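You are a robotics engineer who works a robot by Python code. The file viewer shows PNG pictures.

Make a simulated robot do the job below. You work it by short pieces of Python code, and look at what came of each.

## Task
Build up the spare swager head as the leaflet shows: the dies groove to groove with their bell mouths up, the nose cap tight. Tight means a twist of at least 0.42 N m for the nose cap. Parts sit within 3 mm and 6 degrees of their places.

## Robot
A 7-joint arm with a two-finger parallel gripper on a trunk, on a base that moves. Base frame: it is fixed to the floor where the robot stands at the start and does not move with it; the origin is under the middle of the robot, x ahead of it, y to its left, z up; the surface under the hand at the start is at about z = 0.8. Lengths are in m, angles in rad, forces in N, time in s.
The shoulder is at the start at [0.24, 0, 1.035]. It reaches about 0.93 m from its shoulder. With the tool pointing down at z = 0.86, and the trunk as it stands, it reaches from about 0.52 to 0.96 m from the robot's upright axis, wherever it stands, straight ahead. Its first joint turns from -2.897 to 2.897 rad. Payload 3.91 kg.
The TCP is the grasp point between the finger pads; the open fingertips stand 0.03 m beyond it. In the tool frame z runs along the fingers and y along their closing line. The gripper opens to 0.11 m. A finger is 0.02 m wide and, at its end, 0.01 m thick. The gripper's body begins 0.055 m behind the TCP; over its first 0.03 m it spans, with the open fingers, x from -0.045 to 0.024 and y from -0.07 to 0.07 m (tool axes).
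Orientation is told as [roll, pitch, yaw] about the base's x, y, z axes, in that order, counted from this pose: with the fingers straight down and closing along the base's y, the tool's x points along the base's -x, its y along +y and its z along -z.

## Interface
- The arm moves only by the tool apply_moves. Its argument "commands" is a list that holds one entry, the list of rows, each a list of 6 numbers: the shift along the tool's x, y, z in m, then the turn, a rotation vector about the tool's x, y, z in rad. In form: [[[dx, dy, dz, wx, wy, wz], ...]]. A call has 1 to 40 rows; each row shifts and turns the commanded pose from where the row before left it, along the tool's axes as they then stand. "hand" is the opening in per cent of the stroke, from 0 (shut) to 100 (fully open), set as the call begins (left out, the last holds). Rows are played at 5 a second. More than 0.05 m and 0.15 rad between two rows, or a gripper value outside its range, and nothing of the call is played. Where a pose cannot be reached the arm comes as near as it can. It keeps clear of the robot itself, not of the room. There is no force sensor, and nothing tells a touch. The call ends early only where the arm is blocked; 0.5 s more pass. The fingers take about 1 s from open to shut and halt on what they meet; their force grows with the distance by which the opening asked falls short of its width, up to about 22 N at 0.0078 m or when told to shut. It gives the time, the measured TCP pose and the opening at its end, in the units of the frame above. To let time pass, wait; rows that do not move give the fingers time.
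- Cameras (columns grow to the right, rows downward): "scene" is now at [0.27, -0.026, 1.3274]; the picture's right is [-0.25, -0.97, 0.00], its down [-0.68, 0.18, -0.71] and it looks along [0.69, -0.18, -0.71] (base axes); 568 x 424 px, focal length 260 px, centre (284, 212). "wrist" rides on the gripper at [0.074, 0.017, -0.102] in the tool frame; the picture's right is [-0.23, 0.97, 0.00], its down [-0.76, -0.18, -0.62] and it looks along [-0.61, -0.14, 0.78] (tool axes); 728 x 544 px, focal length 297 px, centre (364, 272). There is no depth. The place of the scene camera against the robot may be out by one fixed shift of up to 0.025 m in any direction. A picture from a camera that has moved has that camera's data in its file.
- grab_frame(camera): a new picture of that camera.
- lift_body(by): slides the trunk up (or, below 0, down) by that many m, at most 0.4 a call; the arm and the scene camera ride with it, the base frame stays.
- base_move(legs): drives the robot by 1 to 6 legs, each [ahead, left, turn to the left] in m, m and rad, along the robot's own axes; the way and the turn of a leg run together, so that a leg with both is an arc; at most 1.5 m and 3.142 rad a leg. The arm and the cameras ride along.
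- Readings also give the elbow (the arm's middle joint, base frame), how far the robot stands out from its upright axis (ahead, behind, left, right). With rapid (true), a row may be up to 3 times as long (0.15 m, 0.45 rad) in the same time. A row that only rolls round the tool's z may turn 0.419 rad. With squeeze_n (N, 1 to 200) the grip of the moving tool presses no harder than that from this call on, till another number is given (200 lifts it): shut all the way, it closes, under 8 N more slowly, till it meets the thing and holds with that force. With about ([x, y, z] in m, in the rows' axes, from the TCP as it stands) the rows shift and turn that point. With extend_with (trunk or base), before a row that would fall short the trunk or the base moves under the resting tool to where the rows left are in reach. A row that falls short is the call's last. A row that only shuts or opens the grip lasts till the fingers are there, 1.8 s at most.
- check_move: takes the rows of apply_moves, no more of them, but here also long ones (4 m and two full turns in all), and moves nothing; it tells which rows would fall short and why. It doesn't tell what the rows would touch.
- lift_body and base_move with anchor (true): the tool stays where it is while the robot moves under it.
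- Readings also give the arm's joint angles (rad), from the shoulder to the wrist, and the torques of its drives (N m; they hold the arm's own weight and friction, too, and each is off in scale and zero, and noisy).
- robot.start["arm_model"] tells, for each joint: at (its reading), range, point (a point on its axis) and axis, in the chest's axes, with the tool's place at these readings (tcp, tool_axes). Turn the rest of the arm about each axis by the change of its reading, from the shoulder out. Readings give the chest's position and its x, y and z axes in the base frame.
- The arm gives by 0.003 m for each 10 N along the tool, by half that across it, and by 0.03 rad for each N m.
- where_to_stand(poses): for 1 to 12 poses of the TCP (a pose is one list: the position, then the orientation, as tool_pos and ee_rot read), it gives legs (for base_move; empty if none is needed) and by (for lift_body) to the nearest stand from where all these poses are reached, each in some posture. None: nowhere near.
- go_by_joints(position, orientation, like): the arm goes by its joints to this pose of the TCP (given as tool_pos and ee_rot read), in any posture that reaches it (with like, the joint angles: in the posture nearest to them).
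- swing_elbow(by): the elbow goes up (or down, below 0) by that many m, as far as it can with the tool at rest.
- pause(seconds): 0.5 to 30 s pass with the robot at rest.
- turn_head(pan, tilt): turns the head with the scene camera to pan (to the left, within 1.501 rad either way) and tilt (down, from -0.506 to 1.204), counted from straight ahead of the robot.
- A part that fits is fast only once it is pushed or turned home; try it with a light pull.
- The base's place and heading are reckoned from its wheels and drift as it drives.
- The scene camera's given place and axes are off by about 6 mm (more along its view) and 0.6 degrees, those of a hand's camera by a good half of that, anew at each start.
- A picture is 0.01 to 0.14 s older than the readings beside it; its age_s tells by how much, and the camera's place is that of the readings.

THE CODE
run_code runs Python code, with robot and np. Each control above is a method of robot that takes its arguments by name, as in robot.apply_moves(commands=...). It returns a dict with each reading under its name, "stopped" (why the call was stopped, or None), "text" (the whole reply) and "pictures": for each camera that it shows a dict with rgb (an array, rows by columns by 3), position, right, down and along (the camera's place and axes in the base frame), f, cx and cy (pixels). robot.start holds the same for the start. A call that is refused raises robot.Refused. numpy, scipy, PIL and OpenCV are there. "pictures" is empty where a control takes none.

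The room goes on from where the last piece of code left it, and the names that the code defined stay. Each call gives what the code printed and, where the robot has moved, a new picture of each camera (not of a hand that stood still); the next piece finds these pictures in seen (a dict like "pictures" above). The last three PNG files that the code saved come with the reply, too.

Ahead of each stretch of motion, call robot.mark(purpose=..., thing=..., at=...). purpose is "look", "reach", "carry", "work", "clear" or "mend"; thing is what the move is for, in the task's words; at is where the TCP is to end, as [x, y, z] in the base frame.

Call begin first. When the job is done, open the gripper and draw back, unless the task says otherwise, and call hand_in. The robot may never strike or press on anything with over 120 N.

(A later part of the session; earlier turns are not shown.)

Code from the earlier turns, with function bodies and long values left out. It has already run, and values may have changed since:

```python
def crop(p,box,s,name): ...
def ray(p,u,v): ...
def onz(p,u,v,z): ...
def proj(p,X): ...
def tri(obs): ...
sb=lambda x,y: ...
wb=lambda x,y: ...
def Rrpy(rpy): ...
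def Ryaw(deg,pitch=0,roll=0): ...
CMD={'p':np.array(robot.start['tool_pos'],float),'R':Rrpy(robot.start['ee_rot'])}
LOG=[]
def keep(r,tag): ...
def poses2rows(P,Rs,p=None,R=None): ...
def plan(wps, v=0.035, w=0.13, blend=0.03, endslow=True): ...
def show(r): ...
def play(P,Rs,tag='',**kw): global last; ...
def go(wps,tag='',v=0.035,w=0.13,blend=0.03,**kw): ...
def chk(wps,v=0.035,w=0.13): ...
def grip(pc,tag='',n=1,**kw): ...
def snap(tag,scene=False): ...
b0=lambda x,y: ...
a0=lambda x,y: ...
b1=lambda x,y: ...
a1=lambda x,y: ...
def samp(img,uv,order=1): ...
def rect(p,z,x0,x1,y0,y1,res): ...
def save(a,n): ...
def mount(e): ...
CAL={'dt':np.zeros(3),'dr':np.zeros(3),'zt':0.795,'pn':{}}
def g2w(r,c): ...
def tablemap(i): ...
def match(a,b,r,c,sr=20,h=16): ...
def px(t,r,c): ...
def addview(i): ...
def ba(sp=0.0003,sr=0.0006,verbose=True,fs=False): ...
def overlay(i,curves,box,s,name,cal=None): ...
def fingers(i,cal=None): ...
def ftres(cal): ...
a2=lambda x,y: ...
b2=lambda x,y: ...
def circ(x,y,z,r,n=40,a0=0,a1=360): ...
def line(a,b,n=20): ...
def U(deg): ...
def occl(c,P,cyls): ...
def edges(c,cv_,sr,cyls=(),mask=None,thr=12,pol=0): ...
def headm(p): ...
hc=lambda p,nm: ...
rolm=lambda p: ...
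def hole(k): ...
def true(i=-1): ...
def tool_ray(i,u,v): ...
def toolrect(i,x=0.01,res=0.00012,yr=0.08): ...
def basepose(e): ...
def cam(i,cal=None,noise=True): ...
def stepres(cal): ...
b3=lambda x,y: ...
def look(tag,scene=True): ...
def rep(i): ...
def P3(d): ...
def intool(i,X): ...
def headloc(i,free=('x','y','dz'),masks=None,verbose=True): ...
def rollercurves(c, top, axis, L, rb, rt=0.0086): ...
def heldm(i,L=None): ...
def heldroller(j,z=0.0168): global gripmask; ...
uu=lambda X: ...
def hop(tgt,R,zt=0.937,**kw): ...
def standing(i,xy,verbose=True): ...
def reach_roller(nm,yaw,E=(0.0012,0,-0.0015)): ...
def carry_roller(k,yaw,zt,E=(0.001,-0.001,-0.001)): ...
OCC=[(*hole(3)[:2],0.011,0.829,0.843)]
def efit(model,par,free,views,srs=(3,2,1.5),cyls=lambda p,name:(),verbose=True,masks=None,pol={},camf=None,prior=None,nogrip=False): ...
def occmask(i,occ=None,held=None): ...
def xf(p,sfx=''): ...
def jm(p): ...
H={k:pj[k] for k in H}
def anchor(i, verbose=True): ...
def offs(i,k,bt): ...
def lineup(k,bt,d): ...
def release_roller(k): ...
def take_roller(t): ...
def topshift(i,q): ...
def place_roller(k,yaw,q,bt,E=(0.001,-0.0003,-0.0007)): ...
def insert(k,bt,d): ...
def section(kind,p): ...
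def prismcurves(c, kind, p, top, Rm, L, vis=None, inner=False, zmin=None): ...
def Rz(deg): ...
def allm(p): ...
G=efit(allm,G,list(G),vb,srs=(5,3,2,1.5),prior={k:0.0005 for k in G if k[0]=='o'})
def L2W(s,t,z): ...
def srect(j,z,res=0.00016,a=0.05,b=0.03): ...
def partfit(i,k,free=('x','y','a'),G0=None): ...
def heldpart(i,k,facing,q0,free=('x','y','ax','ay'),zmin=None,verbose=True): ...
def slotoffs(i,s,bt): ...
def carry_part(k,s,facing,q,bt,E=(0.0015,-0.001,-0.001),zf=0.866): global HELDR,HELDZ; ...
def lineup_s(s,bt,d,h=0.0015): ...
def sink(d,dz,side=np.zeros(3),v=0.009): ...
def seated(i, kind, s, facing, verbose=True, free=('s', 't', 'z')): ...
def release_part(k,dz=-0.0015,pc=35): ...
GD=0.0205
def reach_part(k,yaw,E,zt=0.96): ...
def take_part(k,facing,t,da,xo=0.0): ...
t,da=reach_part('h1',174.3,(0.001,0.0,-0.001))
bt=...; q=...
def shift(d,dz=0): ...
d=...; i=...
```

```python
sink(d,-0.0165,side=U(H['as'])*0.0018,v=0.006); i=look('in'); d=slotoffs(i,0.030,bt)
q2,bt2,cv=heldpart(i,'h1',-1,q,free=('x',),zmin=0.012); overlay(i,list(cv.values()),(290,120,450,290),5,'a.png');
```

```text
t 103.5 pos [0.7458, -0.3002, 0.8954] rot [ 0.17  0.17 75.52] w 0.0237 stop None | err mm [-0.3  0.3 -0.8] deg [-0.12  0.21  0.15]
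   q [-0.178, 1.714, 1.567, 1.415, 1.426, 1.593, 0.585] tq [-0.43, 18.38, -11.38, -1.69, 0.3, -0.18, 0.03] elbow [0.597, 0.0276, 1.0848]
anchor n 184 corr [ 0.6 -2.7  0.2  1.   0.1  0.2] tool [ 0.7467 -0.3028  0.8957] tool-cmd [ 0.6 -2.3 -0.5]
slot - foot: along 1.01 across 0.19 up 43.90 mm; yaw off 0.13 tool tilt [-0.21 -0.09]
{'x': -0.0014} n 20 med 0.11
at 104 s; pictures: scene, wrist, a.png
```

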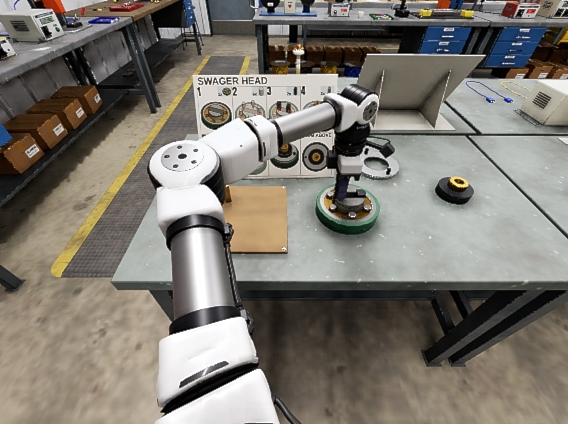

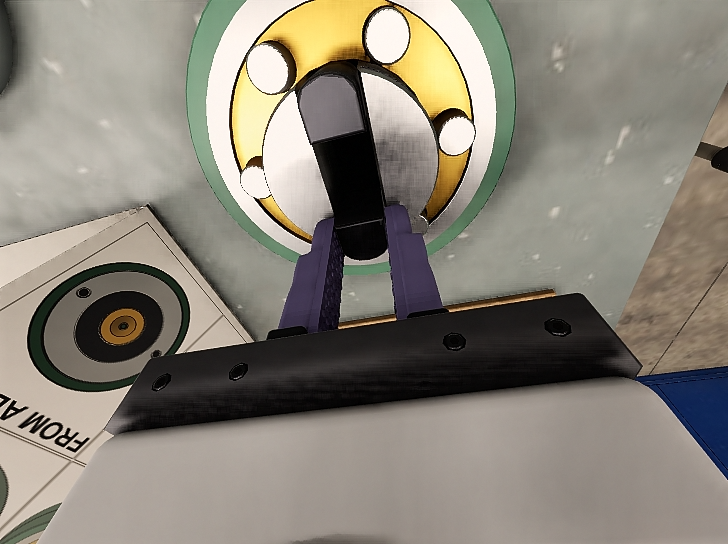

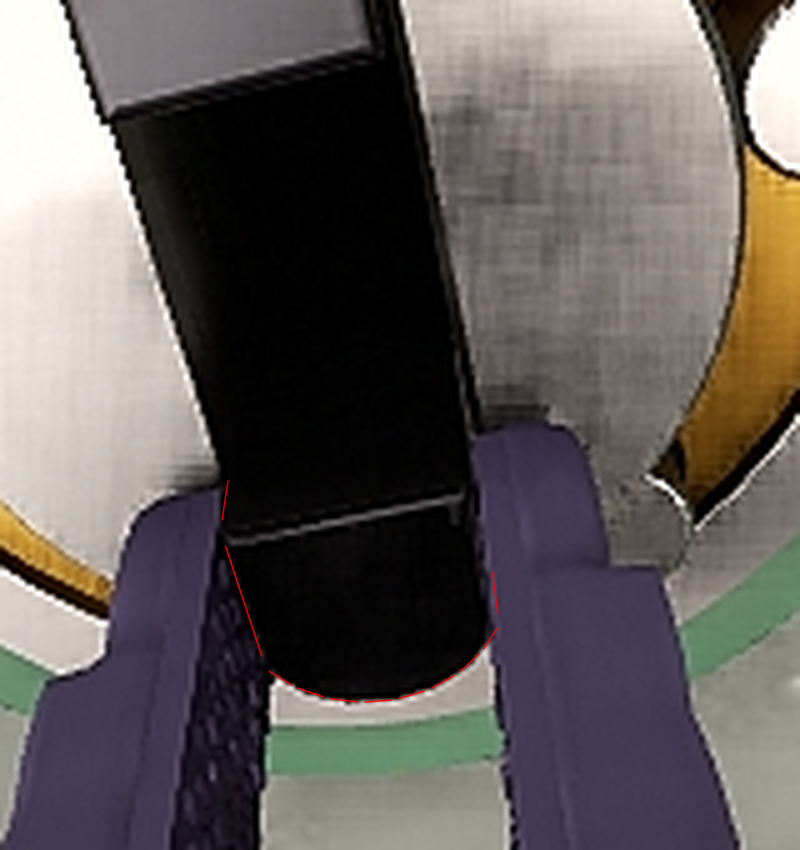

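```python
play([CMD['p']+U(H['as'])*0.001+[0,0,-0.0008]],[CMD['R']])
robot.mark(purpose='clear',thing='hammer',at=list(CMD['p']))
grip(35); i=look('released h1'); OCC.append((*L2W(0.0295,0,0)[:2],0.0165,0.829,0.870)); anchor(i)
p1,cv1=seated(i,'h',0.0295,1,free=('s','t')); p2,cv2_=seated(i,'h',-0.0295,-1,free=('s','t'))
def tv(j,z,res=0.00012,a=0.05,b=0.025,marks=()):
    c=cam(j); T,S=np.meshgrid(np.arange(-b,b,res),np.arange(-a,a,res),indexing='ij')
    P=np.array([H['x'],H['y'],z])+S[...,None]*U(H['as'])+T[...,None]*U(H['as']+90)
    im=samp(np.asarray(c['rgb']).astype(float),proj(c,P),3); im=255*(np.clip(im,0,255)/255)**0.5
    for s in marks: im[::4,int((s+a)/res)]=(255,0,0)
    for t in(-0.012,0.012): im[int((t+b)/res),::4]=(255,0,0)
    return im
save(np.vstack([tv(j,0.869,marks=(-0.041,-0.018,0,0.018,0.041)) for j in(i,tags_:=[n for n,e in enumerate(LOG) if e['tag']=='pre slot h1'][0])]),'a.png')
```

```text
Traceback (most recent call last):
  File "code61", line 13
SyntaxError: assignment expression cannot be used in a comprehension iterable expression
at 104 s; pictures: none, as the robot has not moved
```

```python
play([CMD['p']+U(H['as'])*0.001+[0,0,-0.0008]],[CMD['R']])
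robot.mark(purpose='clear',thing='hammer',at=list(CMD['p']))
grip(35); i=look('released h1'); OCC.append((*L2W(0.0295,0,0)[:2],0.0165,0.829,0.870)); anchor(i)
p1,cv1=seated(i,'h',0.0295,1,free=('s','t')); p2,cv2_=seated(i,'h',-0.0295,-1,free=('s','t'))
def tv(j,z,res=0.0001,a=0.05,b=0.022,marks=()):
    c=cam(j); T,S=np.meshgrid(np.arange(-b,b,res),np.arange(-a,a,res),indexing='ij')
    P=np.array([H['x'],H['y'],z])+S[...,None]*U(H['as'])+T[...,None]*U(H['as']+90)
    im=samp(np.asarray(c['rgb']).astype(float),proj(c,P),3); im=255*(np.clip(im,0,255)/255)**0.5
    for s in marks: im[::4,int((s+a)/res)]=(255,0,0)
    for t in(-0.012,0.012): im[int((t+b)/res),::4]=(255,0,0)
    return im
def tg(name): return [n for n,e in enumerate(LOG) if e['tag']==name][-1]
save(np.vstack([tv(j,0.869,marks=(-0.041,-0.018,0,0.018,0.041)) for j in(i,tg('pre slot h1'))]),'a.png')
```

```text
t 103.8 pos [0.7458, -0.3001, 0.8954] rot [ 0.29  0.17 75.52] w 0.0237 stop None | err mm [-0.5 -0.6 -0. ] deg [-0.09  0.32  0.15]
   q [-0.178, 1.714, 1.567, 1.415, 1.424, 1.595, 0.585] tq [-0.13, 18.86, -11.55, -1.73, 0.23, -0.1, 0.06] elbow [0.597, 0.0276, 1.0848]
t 104.6 pos [0.7486, -0.3006, 0.8949] rot [ 0.29  0.17 75.52] w 0.0388 stop None | err mm [ 2.3 -1.1 -0.5] deg [-0.09  0.32  0.15]
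   q [-0.176, 1.714, 1.567, 1.41, 1.424, 1.595, 0.588] tq [0.11, 18.02, -10.08, -0.95, 0.08, -0.12, -0.01] elbow [0.597, 0.0276, 1.0848]
anchor n 184 corr [-0.1 -1.8  0.   0.2 -0.8  0. ] tool [ 0.748  -0.3026  0.8952] tool-cmd [ 1.7 -3.1 -0.3]
{'s': 0.0307, 't': 0.0003} n 79 med 0.5
{'s': -0.0287, 't': -0.0006} n 46 med 0.19
at 105 s; pictures: scene, wrist, a.png
```

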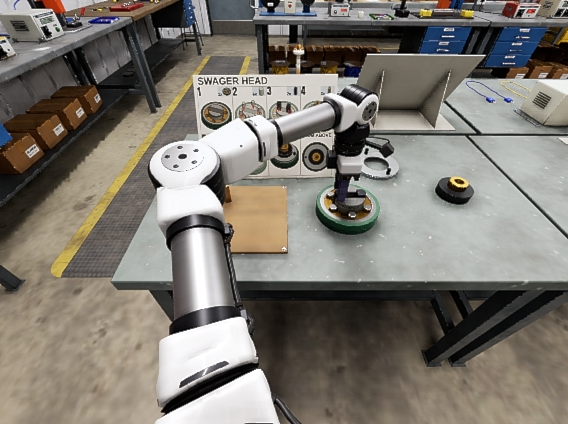

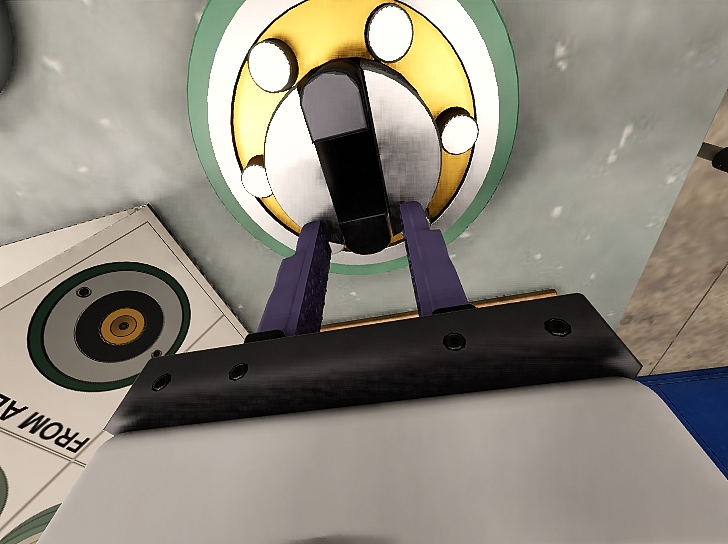

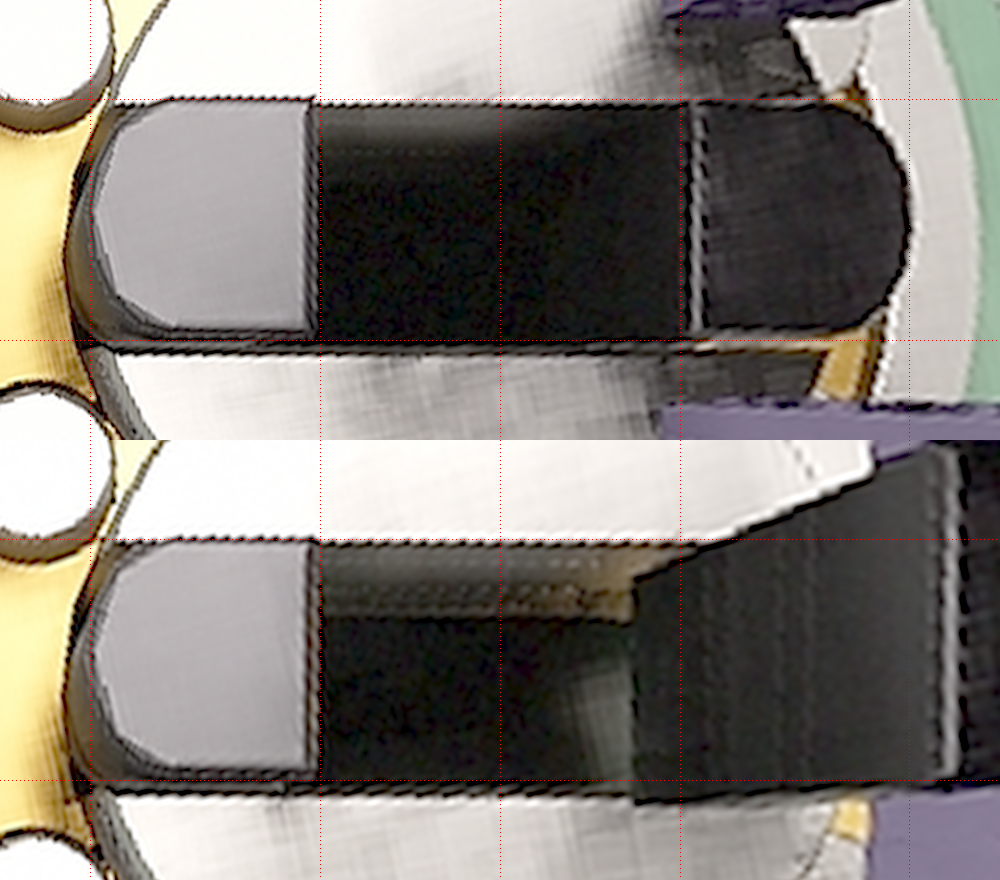

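```python
A=[];B=[];rows=[]
OCC_all=list(OCC)
hv=[n for n,e in enumerate(LOG) if e['tag'].split()[0] in('pre','over','in','half','released') and 'r1' not in e['tag'] and n>6]
for j in hv:
    OCC[:]=OCC_all[:6] if j<tg('released h2') else OCC_all[:7]
    c=anchor(j,False); rows.append((j,np.degrees(np.arctan2(-c['R'][1,0],-c['R'][0,0])),CAL['pn'][j][:3]*1000))
    A.append(np.hstack([np.eye(2),c['R'][:2,:2]]));B.append(CAL['pn'][j][:2]*1000)
OCC[:]=OCC_all
for a in(-15,45,75,105): print(a,np.mean([r[2] for r in rows if abs(r[1]-a)<3],0).round(2),len([r for r in rows if abs(r[1]-a)<3]))
sol=np.linalg.lstsq(np.vstack(A),np.concatenate(B),rcond=None)[0]; print('world offset, axis in my tool frame (neg)',sol,'rms',np.std(np.vstack(A)@sol-np.concatenate(B)))
```

```text
-15 [ 0.1   0.46 -0.18] 8
45 [-0.1  -0.98 -0.22] 8
75 [ 0.45 -1.65 -0.39] 10
105 [ 1.28 -1.51 -0.39] 8
world offset, axis in my tool frame (neg) [ 1.2274 -0.2724  1.3759  0.382 ] rms 0.3768620198825471
at 105 s; pictures: none, as the robot has not moved
```

```python
m_=np.array([sol[2],sol[3],0])/1000
CAL['dt']=CAL['dt']+m_; H['x']-=sol[0]/1000; H['y']-=sol[1]/1000
OCC[:]=[(*hole(k)[:2],0.011,0.829,0.843) for k in range(6)]+[(*L2W(s,0,0)[:2],0.0165,0.829,0.870) for s in(-0.0297,0.0297)]
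for j in list(CAL['pn']):
    if j>6: CAL['pn'].pop(j)
    else: CAL['pn'][j]=CAL['pn'][j]-np.concatenate([LOG[j]['R']@m_+sol[:2].tolist().__add__([0])*np.array(0.001),np.zeros(3)])*1
for k in('d1','d2'): G['x'+k]-=0.0012; G['y'+k]+=0.0003
anchor(tg('released h1'))
p,_=partfit(tg('at h1'),'d1'); G.update(xd1=p['x'],yd1=p['y'],ad1=p['a'])
t,da=reach_part('d1',G['ad1']+180,(0.001,-0.0005,-0.001))
```

```text
anchor n 189 corr [-0.6 -0.2  0.   0.1 -0.8  0. ] tool [ 0.7475 -0.3011  0.8952] tool-cmd [ 1.2 -1.6 -0.3]
{'x': 0.7781, 'y': 0.0199, 'a': -20.8047, 'dz': 0.0005} n 64 med 0.12
t 108.7 pos [0.7775, 0.0208, 0.8855] rot [  0.17   0.11 158.94] w 0.0388 stop None | err mm [ 0.4  0.4 -1.3] deg [-0.2  -0.05 -0.26]
   q [-0.867, 1.758, 1.599, 1.644, 1.384, 1.525, -0.405] tq [-0.26, 16.19, -10.75, -0.99, 0.15, -0.13, 0.1] elbow [0.4945, 0.2488, 1.0998]
{'x': 0.7783, 'y': 0.0201, 'a': -21.1696, 'dz': -0.0006} n 56 med 0.16
part in tool [0.0004 0.0003 0.0214] yaw off -0.13
at 109 s; pictures: scene, wrist, a.png
```

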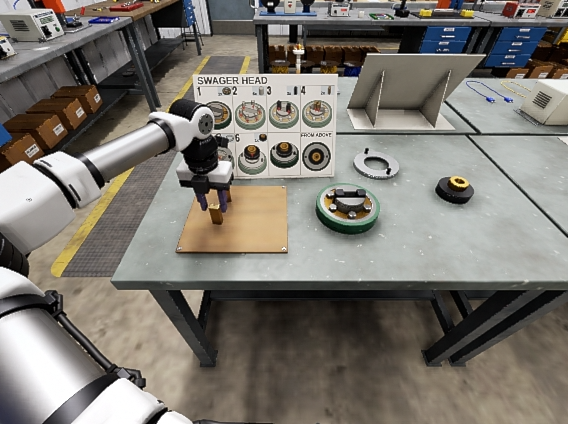

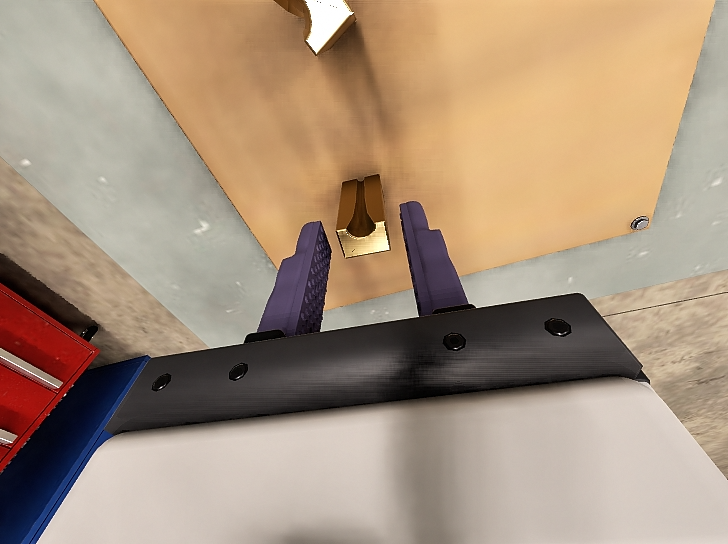

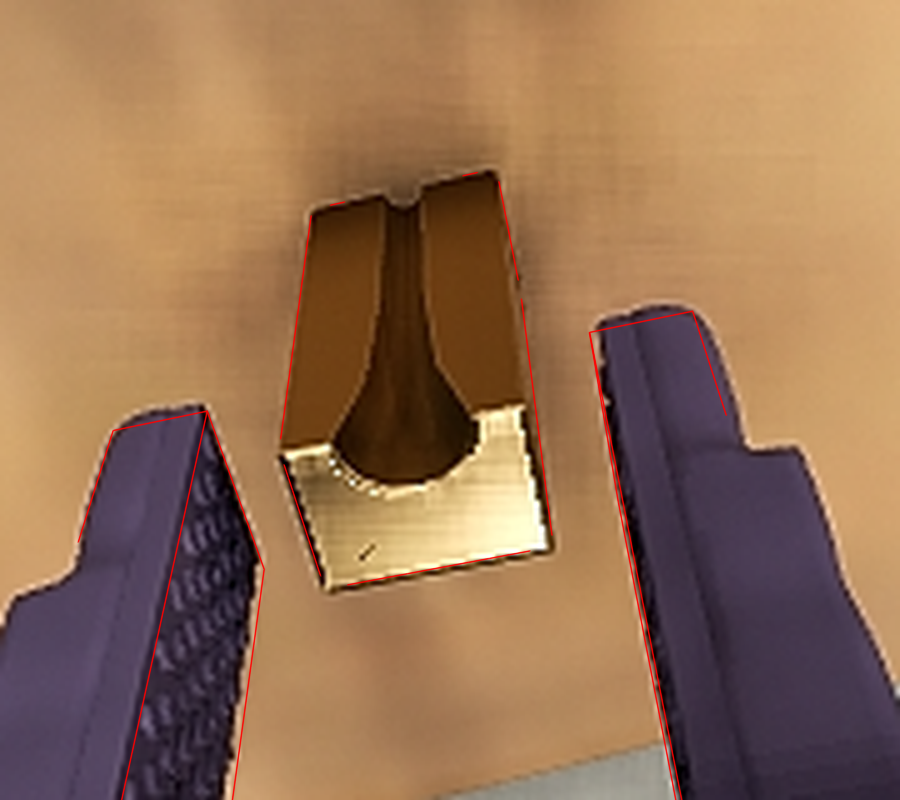

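```python
def take_part(k,facing,t,da,xo=0.0):
    d=CMD['R']@np.array([t[0]-xo,t[1]-0.0002,t[2]-GD]); Rn=Rz(da)@CMD['R']
    r=play([CMD['p']+d]*5,[Rn]*5,hand=16,squeeze_n=7)
    if r['grip_width']>0.0245: r=grip(15)
    i=look('held '+k); z=0.5*(GD+cam(i)['p'][2]-G['z'+k[0]])
    q,bt,cv=heldpart(i,k,facing,{'x':xo,'y':0.0002,'z':z,'ax':0,'ay':0}); print('z',round(z,4),'foot',bt)
    overlay(i,list(cv.values()),(300,150,440,290),6,'b.png'); return q,bt
q,bt=take_part('d1',1,t,da,xo=-0.0015)
if 0.0225<last['grip_width']<0.0245 and abs(q['ax'])<1.5:
    q,bt,d=carry_part('d1',0.006,1,q,bt,E=(0.0005,-0.0005,-0.001),zf=0.874)
```

```text
t 110.2 pos [0.7807, 0.0197, 0.8852] rot [  0.17   0.11 159.05] w 0.024 stop None | err mm [ 1.9  0.  -0.7] deg [-0.2  -0.05 -0.01]
   q [-0.862, 1.756, 1.602, 1.639, 1.386, 1.524, -0.403] tq [0.55, 15.97, -10.49, -1.42, -0.05, -0.06, 0.05] elbow [0.4983, 0.2474, 1.0992]
{'x': -0.0014, 'y': 0.0002, 'ax': -0.2046, 'ay': -0.1729} n 37 med 0.11
z 0.02 foot [-0.0016 -0.      0.0795]
t 114.0 pos [0.7414, -0.3238, 0.9546] rot [-0.11  0.06 75.4 ] w 0.0235 stop None | err mm [2.4 0.4 0.1] deg [-0.08 -0.1   0.03]
   q [-0.11, 1.796, 1.52, 1.337, 1.363, 1.67, 0.583] tq [-0.36, 17.95, -10.55, -1.39, 0.09, -0.13, -0.01] elbow [0.5925, 0.0013, 1.1158]
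{'x': -0.0021, 'y': 0.0001, 'ax': 0.6376, 'ay': 0.0524} n 37 med 0.1
foot [-0.0014  0.0001  0.0795]
anchor n 225 corr [-0.7  0.9 -0.7  1.2  0.5  0. ] tool [ 0.7407 -0.3232  0.9538] tool-cmd [ 1.7  1.  -0.7]
slot - foot: along -1.65 across 0.79 up -13.44 mm; yaw off 0.02 tool tilt [0.1  0.03]
at 114 s; pictures: scene, wrist, b.png, a.png
```

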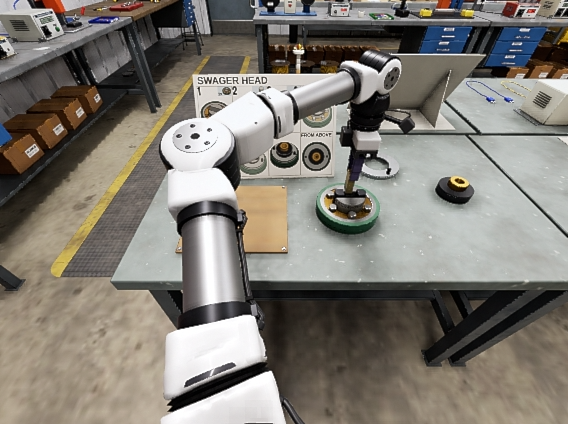

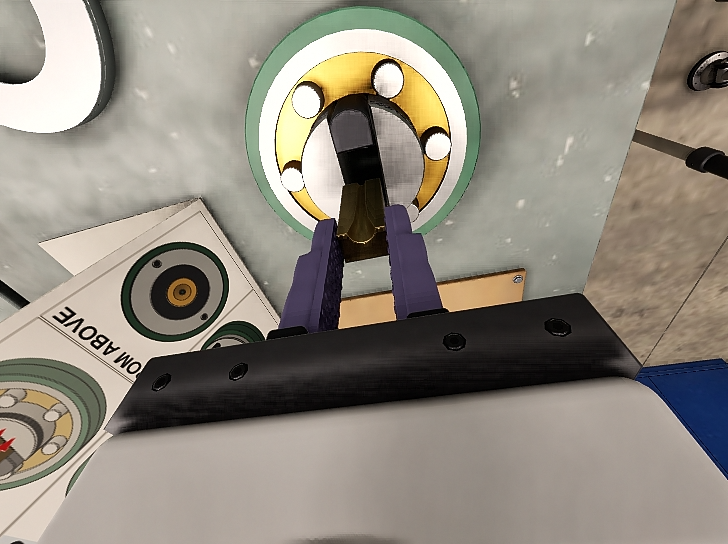

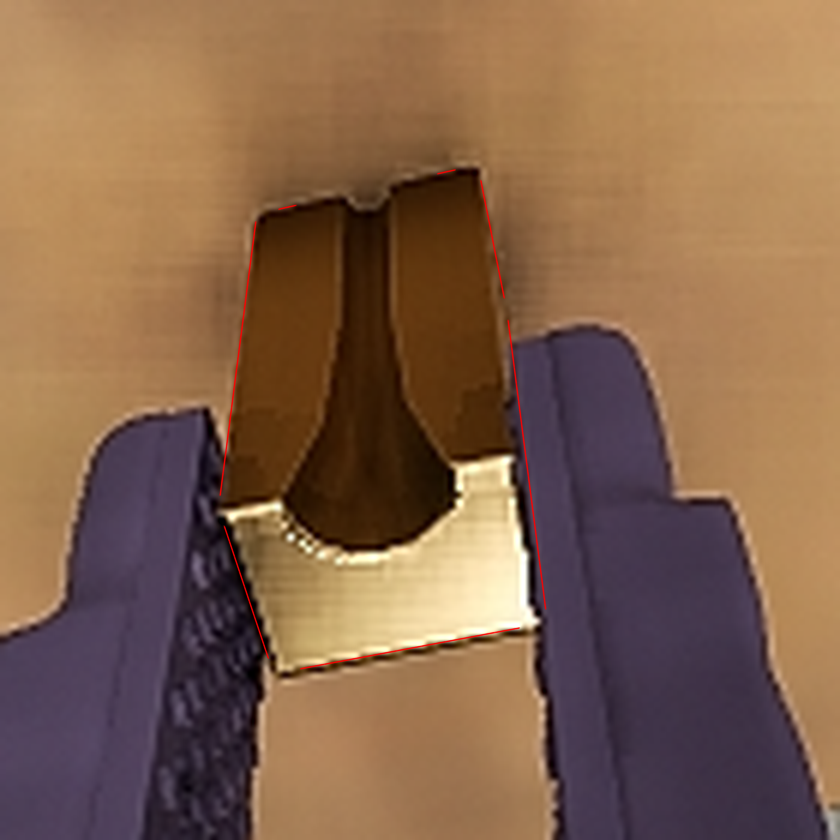

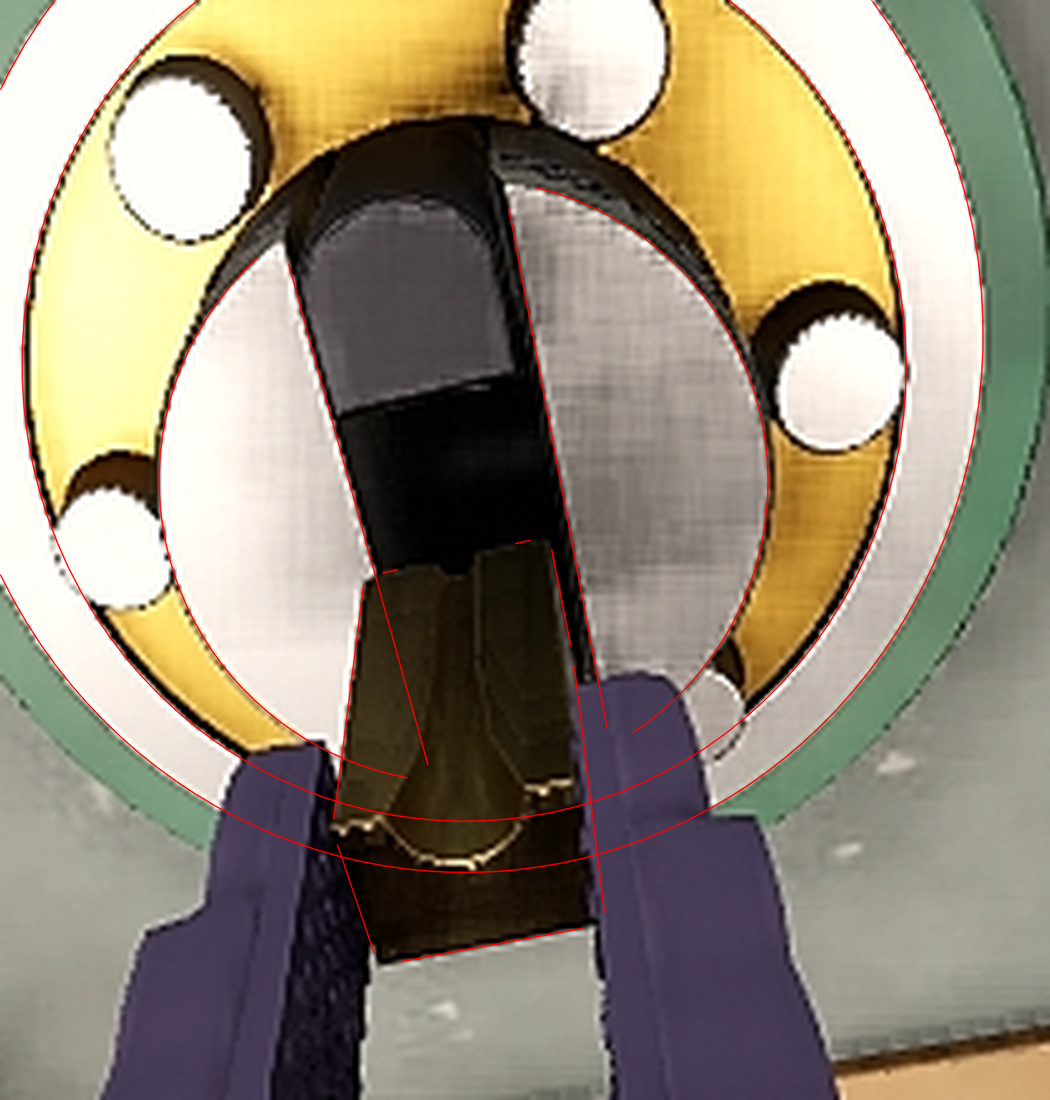

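```python
d=lineup_s(0.0065,bt,d+U(H['as'])*0.0005,h=0.002)
if abs(d@U(H['as']+90))<0.0013 and np.hypot(*d[:2])<0.002:
    sink(d*0.9,0.8957-cam(-1)['p'][2],v=0.011); i=look('in'); d=slotoffs(i,0.0098,bt)
    q2,bt2,cv=heldpart(i,'d1',1,q,free=('x',),zmin=0.012); overlay(i,list(cv.values()),(290,120,450,290),5,'a.png')
```

```text
t 114.9 pos [0.7378, -0.3257, 0.9426] rot [ 0.    0.06 75.4 ] w 0.0235 stop None | err mm [-0.1 -0.6 -0.5] deg [-0.06  0.01  0.03]
   q [-0.11, 1.782, 1.531, 1.349, 1.374, 1.655, 0.571] tq [-0.09, 18.56, -10.96, -1.32, 0.14, -0.11, -0.02] elbow [0.5939, 0.0034, 1.1121]
anchor n 230 corr [ 1.2  1.1  0.3  1.1 -0.3 -0.2] tool [ 0.739  -0.3252  0.9434] tool-cmd [ 1.1 -0.1  0.3]
slot - foot: along 1.26 across -0.44 up -3.00 mm; yaw off 0.06 tool tilt [0.02 0.01]
t 116.9 pos [0.7391, -0.3237, 0.8967] rot [-0.11  0.06 75.4 ] w 0.0235 stop None | err mm [0.5 0.4 1.3] deg [-0.08 -0.1   0.03]
   q [-0.122, 1.723, 1.58, 1.388, 1.421, 1.59, 0.557] tq [-0.09, 18.55, -10.75, -1.04, -0.03, 0.03, 0.03] elbow [0.6002, 0.0081, 1.0857]
anchor n 175 corr [ 0.2  0.3 -0.9  1.5  0.4  0. ] tool [ 0.7394 -0.3243  0.8952] tool-cmd [ 0.8 -0.2 -0.3]
slot - foot: along 3.58 across -0.17 up 45.22 mm; yaw off 0.06 tool tilt [0.11 0.  ]
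{'x': -0.0027} n 10 med 0.1
at 117 s; pictures: scene, wrist, a.png
```

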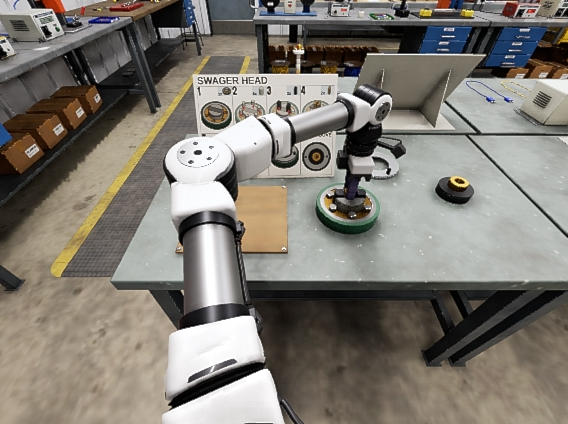

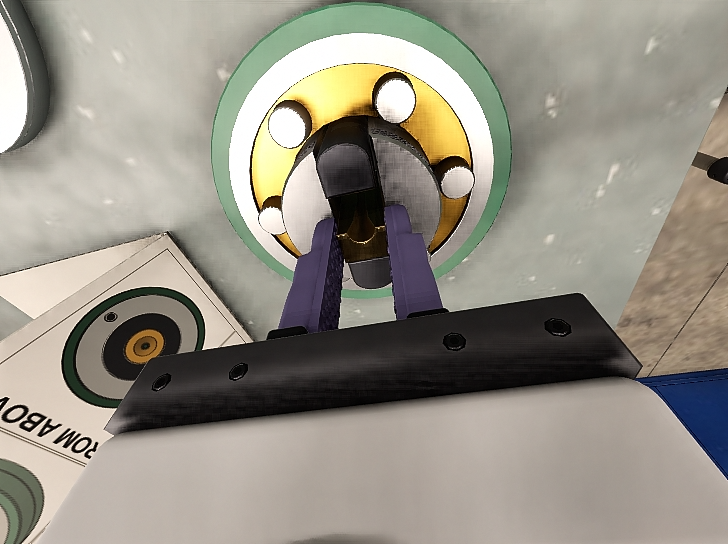

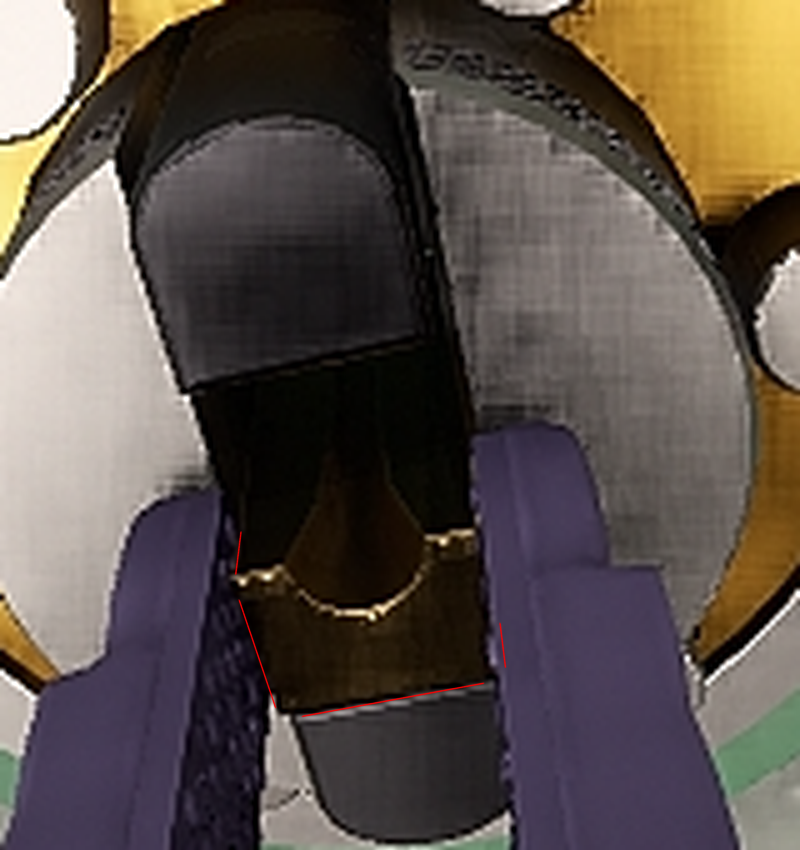

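```python
shift(U(H['as'])*0.0034); i=look('in'); d=slotoffs(i,0.0098,bt)
if d@U(H['as'])>0.0009: shift(U(H['as'])*(d@U(H['as']))); i=look('in'); d=slotoffs(i,0.0098,bt)
robot.mark(purpose='clear',thing='die',at=list(CMD['p']))
grip(35); i=look('released d1'); OCC.append((*L2W(0.0098,0,0)[:2],0.015,0.829,0.871)); anchor(i)
save(np.vstack([tv(i,z,marks=(-0.041,-0.018,0,0.018,0.041)) for z in(0.870,)]),'a.png')
```

```text
t 117.6 pos [0.7397, -0.3214, 0.8943] rot [-0.17  0.17 75.4 ] w 0.0235 stop None | err mm [ 0.2 -0.6 -1.1] deg [-0.21 -0.12  0.03]
   q [-0.133, 1.723, 1.58, 1.396, 1.422, 1.587, 0.559] tq [-0.31, 18.02, -11.28, -0.8, -0.36, 0.37, 0.06] elbow [0.5975, 0.0109, 1.0871]
anchor n 177 corr [-0.1 -0.4 -1.1  1.8 -0.7 -0.1] tool [ 0.7399 -0.3214  0.8939] tool-cmd [ 0.5 -0.6 -1.5]
slot - foot: along 0.76 across -0.25 up 46.51 mm; yaw off 0.08 tool tilt [ 0.2  -0.11]
t 118.4 pos [0.7397, -0.3213, 0.8944] rot [-0.17  0.17 75.4 ] w 0.0387 stop None | err mm [ 0.2 -0.5 -1. ] deg [-0.21 -0.12  0.03]
   q [-0.133, 1.723, 1.58, 1.396, 1.422, 1.585, 0.559] tq [0.41, 18.16, -10.07, -1.56, 0.02, 0.03, 0.05] elbow [0.5975, 0.0109, 1.0871]
anchor n 178 corr [-0.1 -0.1 -0.9  1.1 -0.9  0.1] tool [ 0.7399 -0.321   0.8942] tool-cmd [ 0.4 -0.1 -1.2]
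at 118 s; pictures: scene, wrist, a.png
```

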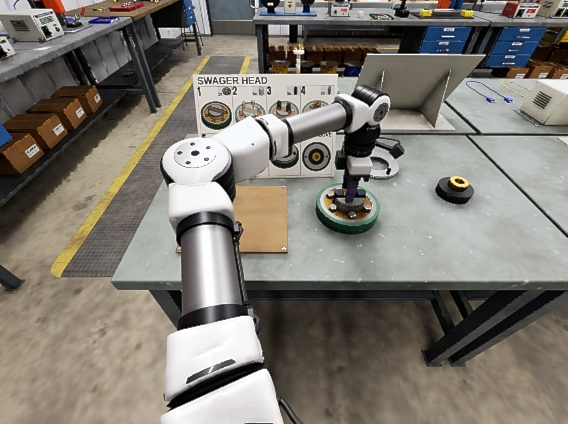

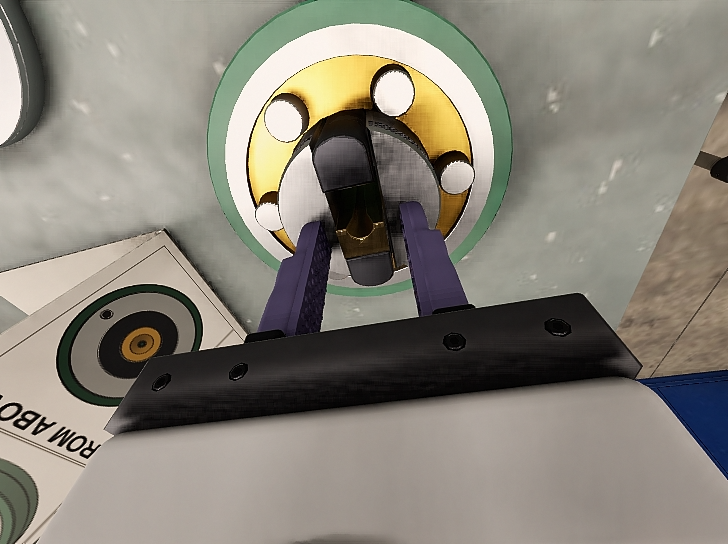

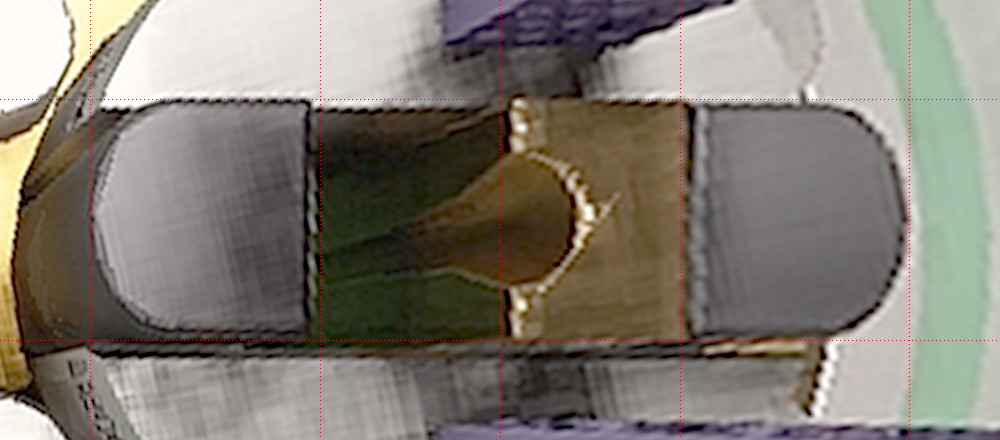

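```python
p,_=partfit(tg('at h2'),'d2'); G.update(xd2=p['x'],yd2=p['y'],ad2=0.5*(p['a']+G['ad2']))
t,da=reach_part('d2',G['ad2'],(0.001,-0.0003,-0.001))
```

```text
{'x': 0.8614, 'y': -0.0143, 'a': 96.9463, 'dz': -0.0003} n 67 med 0.1
t 122.0 pos [0.8625, -0.0152, 0.8887] rot [ 0.    0.11 96.72] w 0.0387 stop None | err mm [ 2.1 -1.2  1.9] deg [-0.11 -0.01 -0.01]
   q [-0.604, 1.693, 1.573, 1.248, 1.452, 1.607, 0.808] tq [-0.2, 18.65, -9.95, -0.6, 0.06, -0.1, 0.0] elbow [0.5542, 0.174, 1.0789]
{'x': 0.8609, 'y': -0.0145, 'a': 96.2055, 'dz': -0.0004} n 61 med 0.1
part in tool [-0.001   0.0014  0.0238] yaw off -0.51
at 122 s; pictures: scene, wrist, a.png
```

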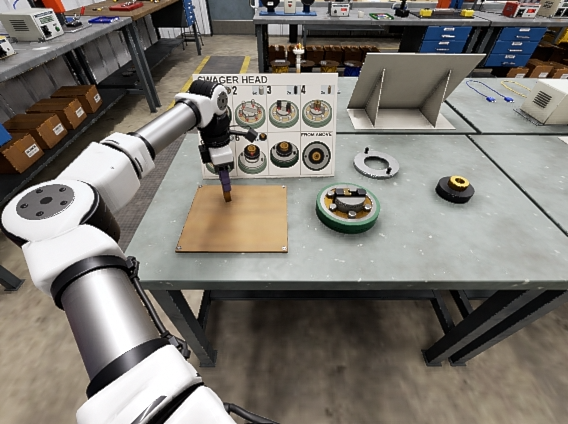

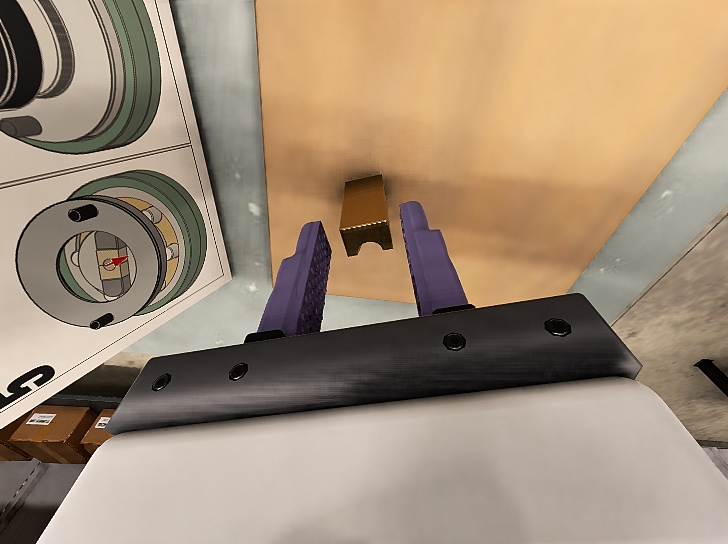

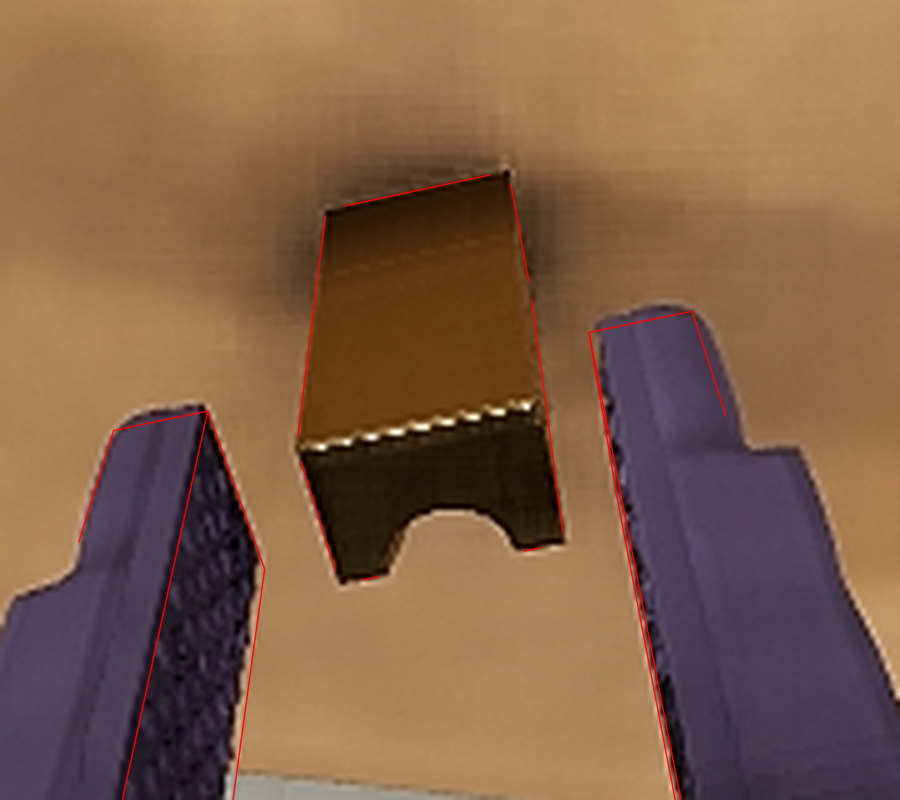

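```python
q,bt=take_part('d2',-1,t,da,xo=0.0)
if 0.0225<last['grip_width']<0.0245 and abs(q['ax'])<1.5:
    q,bt,d=carry_part('d2',-0.0084,-1,q,bt,E=(0.0012,0.0003,-0.0005),zf=0.8755)
```

```text
t 123.5 pos [0.8613, -0.014, 0.8851] rot [-0.06  0.17 96.2 ] w 0.024 stop None | err mm [ 2.2 -0.9  1.5] deg [-0.16 -0.08 -0.02]
   q [-0.611, 1.688, 1.574, 1.262, 1.457, 1.6, 0.808] tq [0.08, 18.59, -9.76, -0.41, 0.0, -0.04, 0.03] elbow [0.5515, 0.18, 1.0747]
{'x': -0.0016, 'y': 0.0001, 'ax': 0.0598, 'ay': -0.4382} n 35 med 0.11
z 0.02 foot [-0.0015 -0.0004  0.0795]
t 127.0 pos [0.7356, -0.3408, 0.9576] rot [ 0.06  0.29 75.34] w 0.0239 stop None | err mm [ 1.3 -2.1  2.1] deg [-0.26  0.13 -0.03]
   q [-0.072, 1.806, 1.527, 1.307, 1.349, 1.669, 0.572] tq [0.05, 19.17, -10.7, -1.86, 0.04, 0.02, 0.08] elbow [0.5942, -0.0102, 1.1171]
{'x': -0.0018, 'y': 0.0001, 'ax': 5.0301, 'ay': 2.0187} n 42 med 0.15
foot [0.0034 0.0021 0.0792]
anchor n 185 corr [-0.1  0.9 -1.   0.6 -0.7 -0.1] tool [ 0.7358 -0.3393  0.9564] tool-cmd [ 1.5 -0.6  1. ]
slot - foot: along 6.02 across -2.05 up -16.41 mm; yaw off -0.02 tool tilt [-0.09 -0.22]
at 127 s; pictures: scene, wrist, b.png, a.png
```

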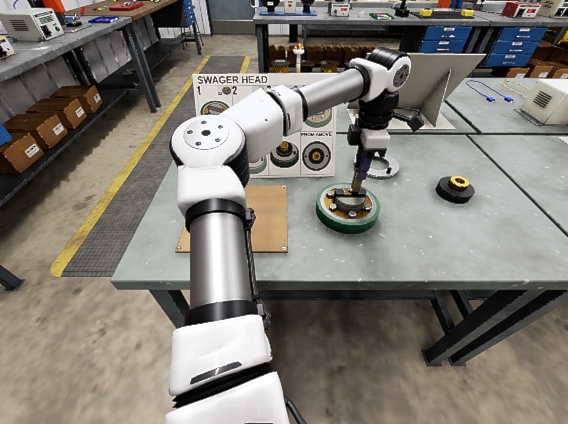

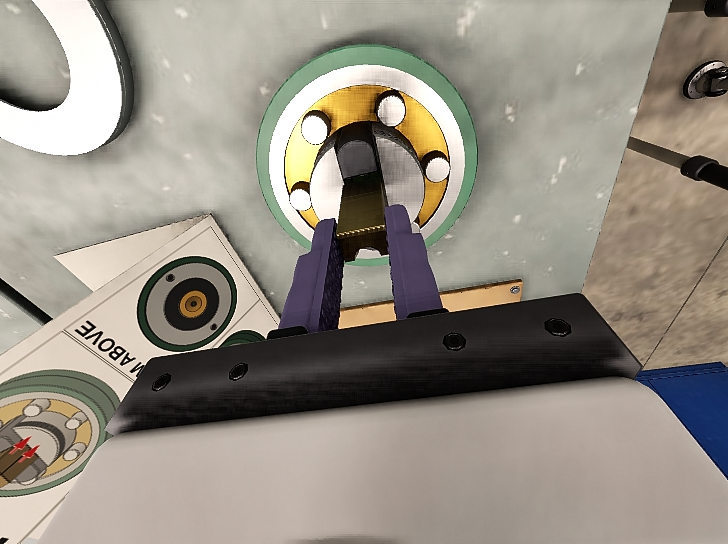

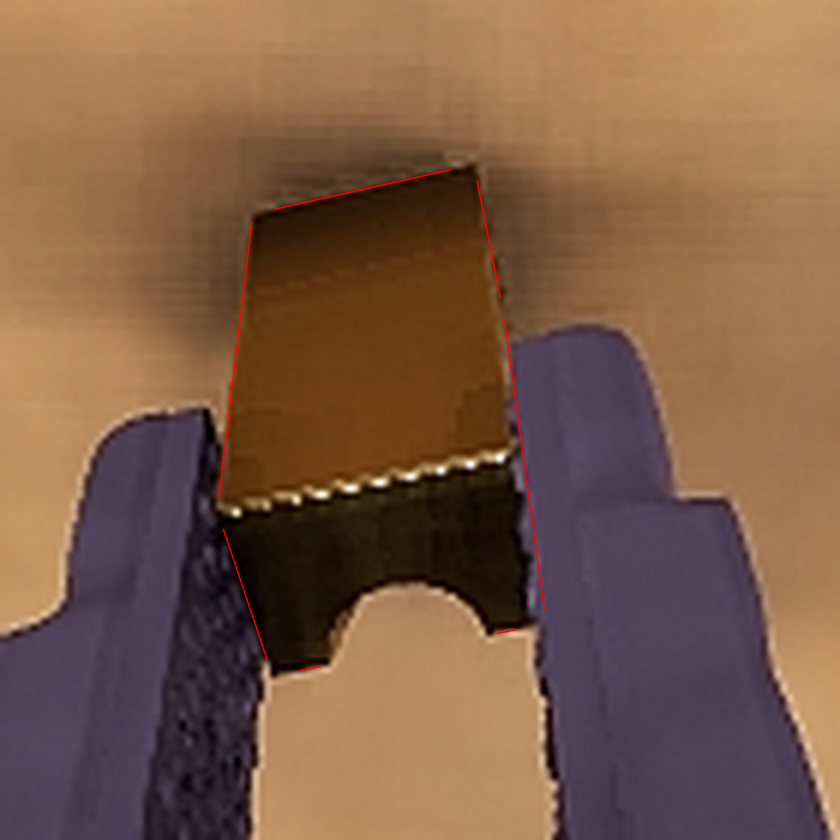

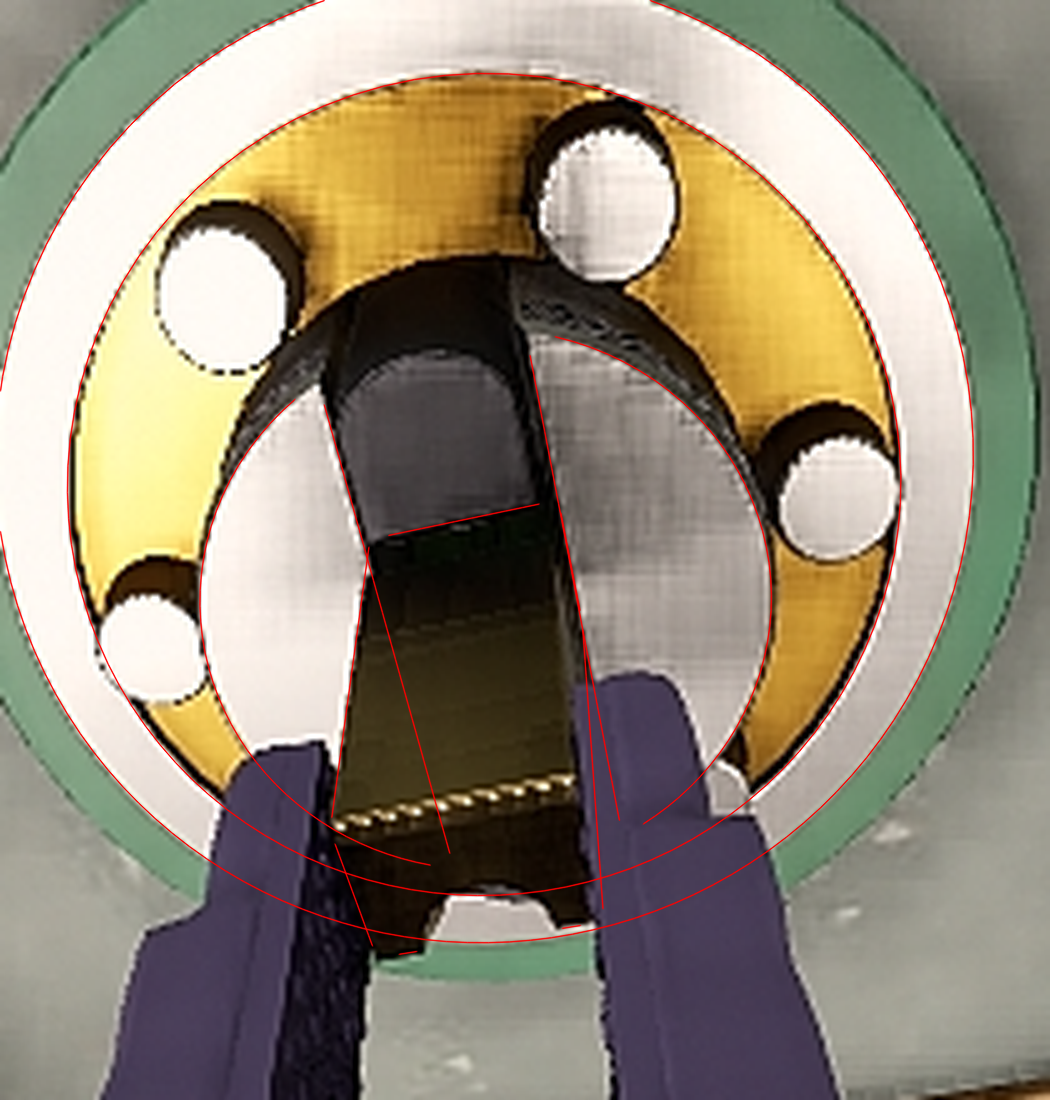

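```python
i=len(LOG)-1
q={'x':-0.0016,'y':0.0001,'z':0.020,'ax':0.06,'ay':-0.2}
q2,bt,cv=heldpart(i,'d2',-1,q,free=('x',),zmin=0.03); bt=np.array([-0.0015,-0.0001,0.0795])
c=cam(i); Rm=np.diag([-1,1,-1.]); cv,_=prismcurves(c,'d',G,c['p']+c['R']@[-0.0016,0,0.02],c['R']@Rm,0.059)
e=dict(LOG[i]); sv=LOG[i]['rgb']; LOG[i]['rgb']=(255*(np.asarray(sv)/255.)**0.4).astype(np.uint8)
a=overlay(i,list(cv.values()),(325,150,405,270),8,'a.png'); b=np.asarray(crop(LOG[i],(325,150,405,270),8,'a.png')); LOG[i]['rgb']=sv
save(np.hstack([a,b]),'a.png')
d=slotoffs(i,-0.0084,bt)
```

```text
{'x': -0.0015} n 13 med 0.1
anchor n 185 corr [-0.1  0.9 -1.   0.6 -0.7 -0.1] tool [ 0.7358 -0.3393  0.9564] tool-cmd [ 1.5 -0.6  1. ]
slot - foot: along 1.14 across 0.20 up -16.09 mm; yaw off -0.02 tool tilt [-0.09 -0.22]
at 127 s; pictures: a.png
```

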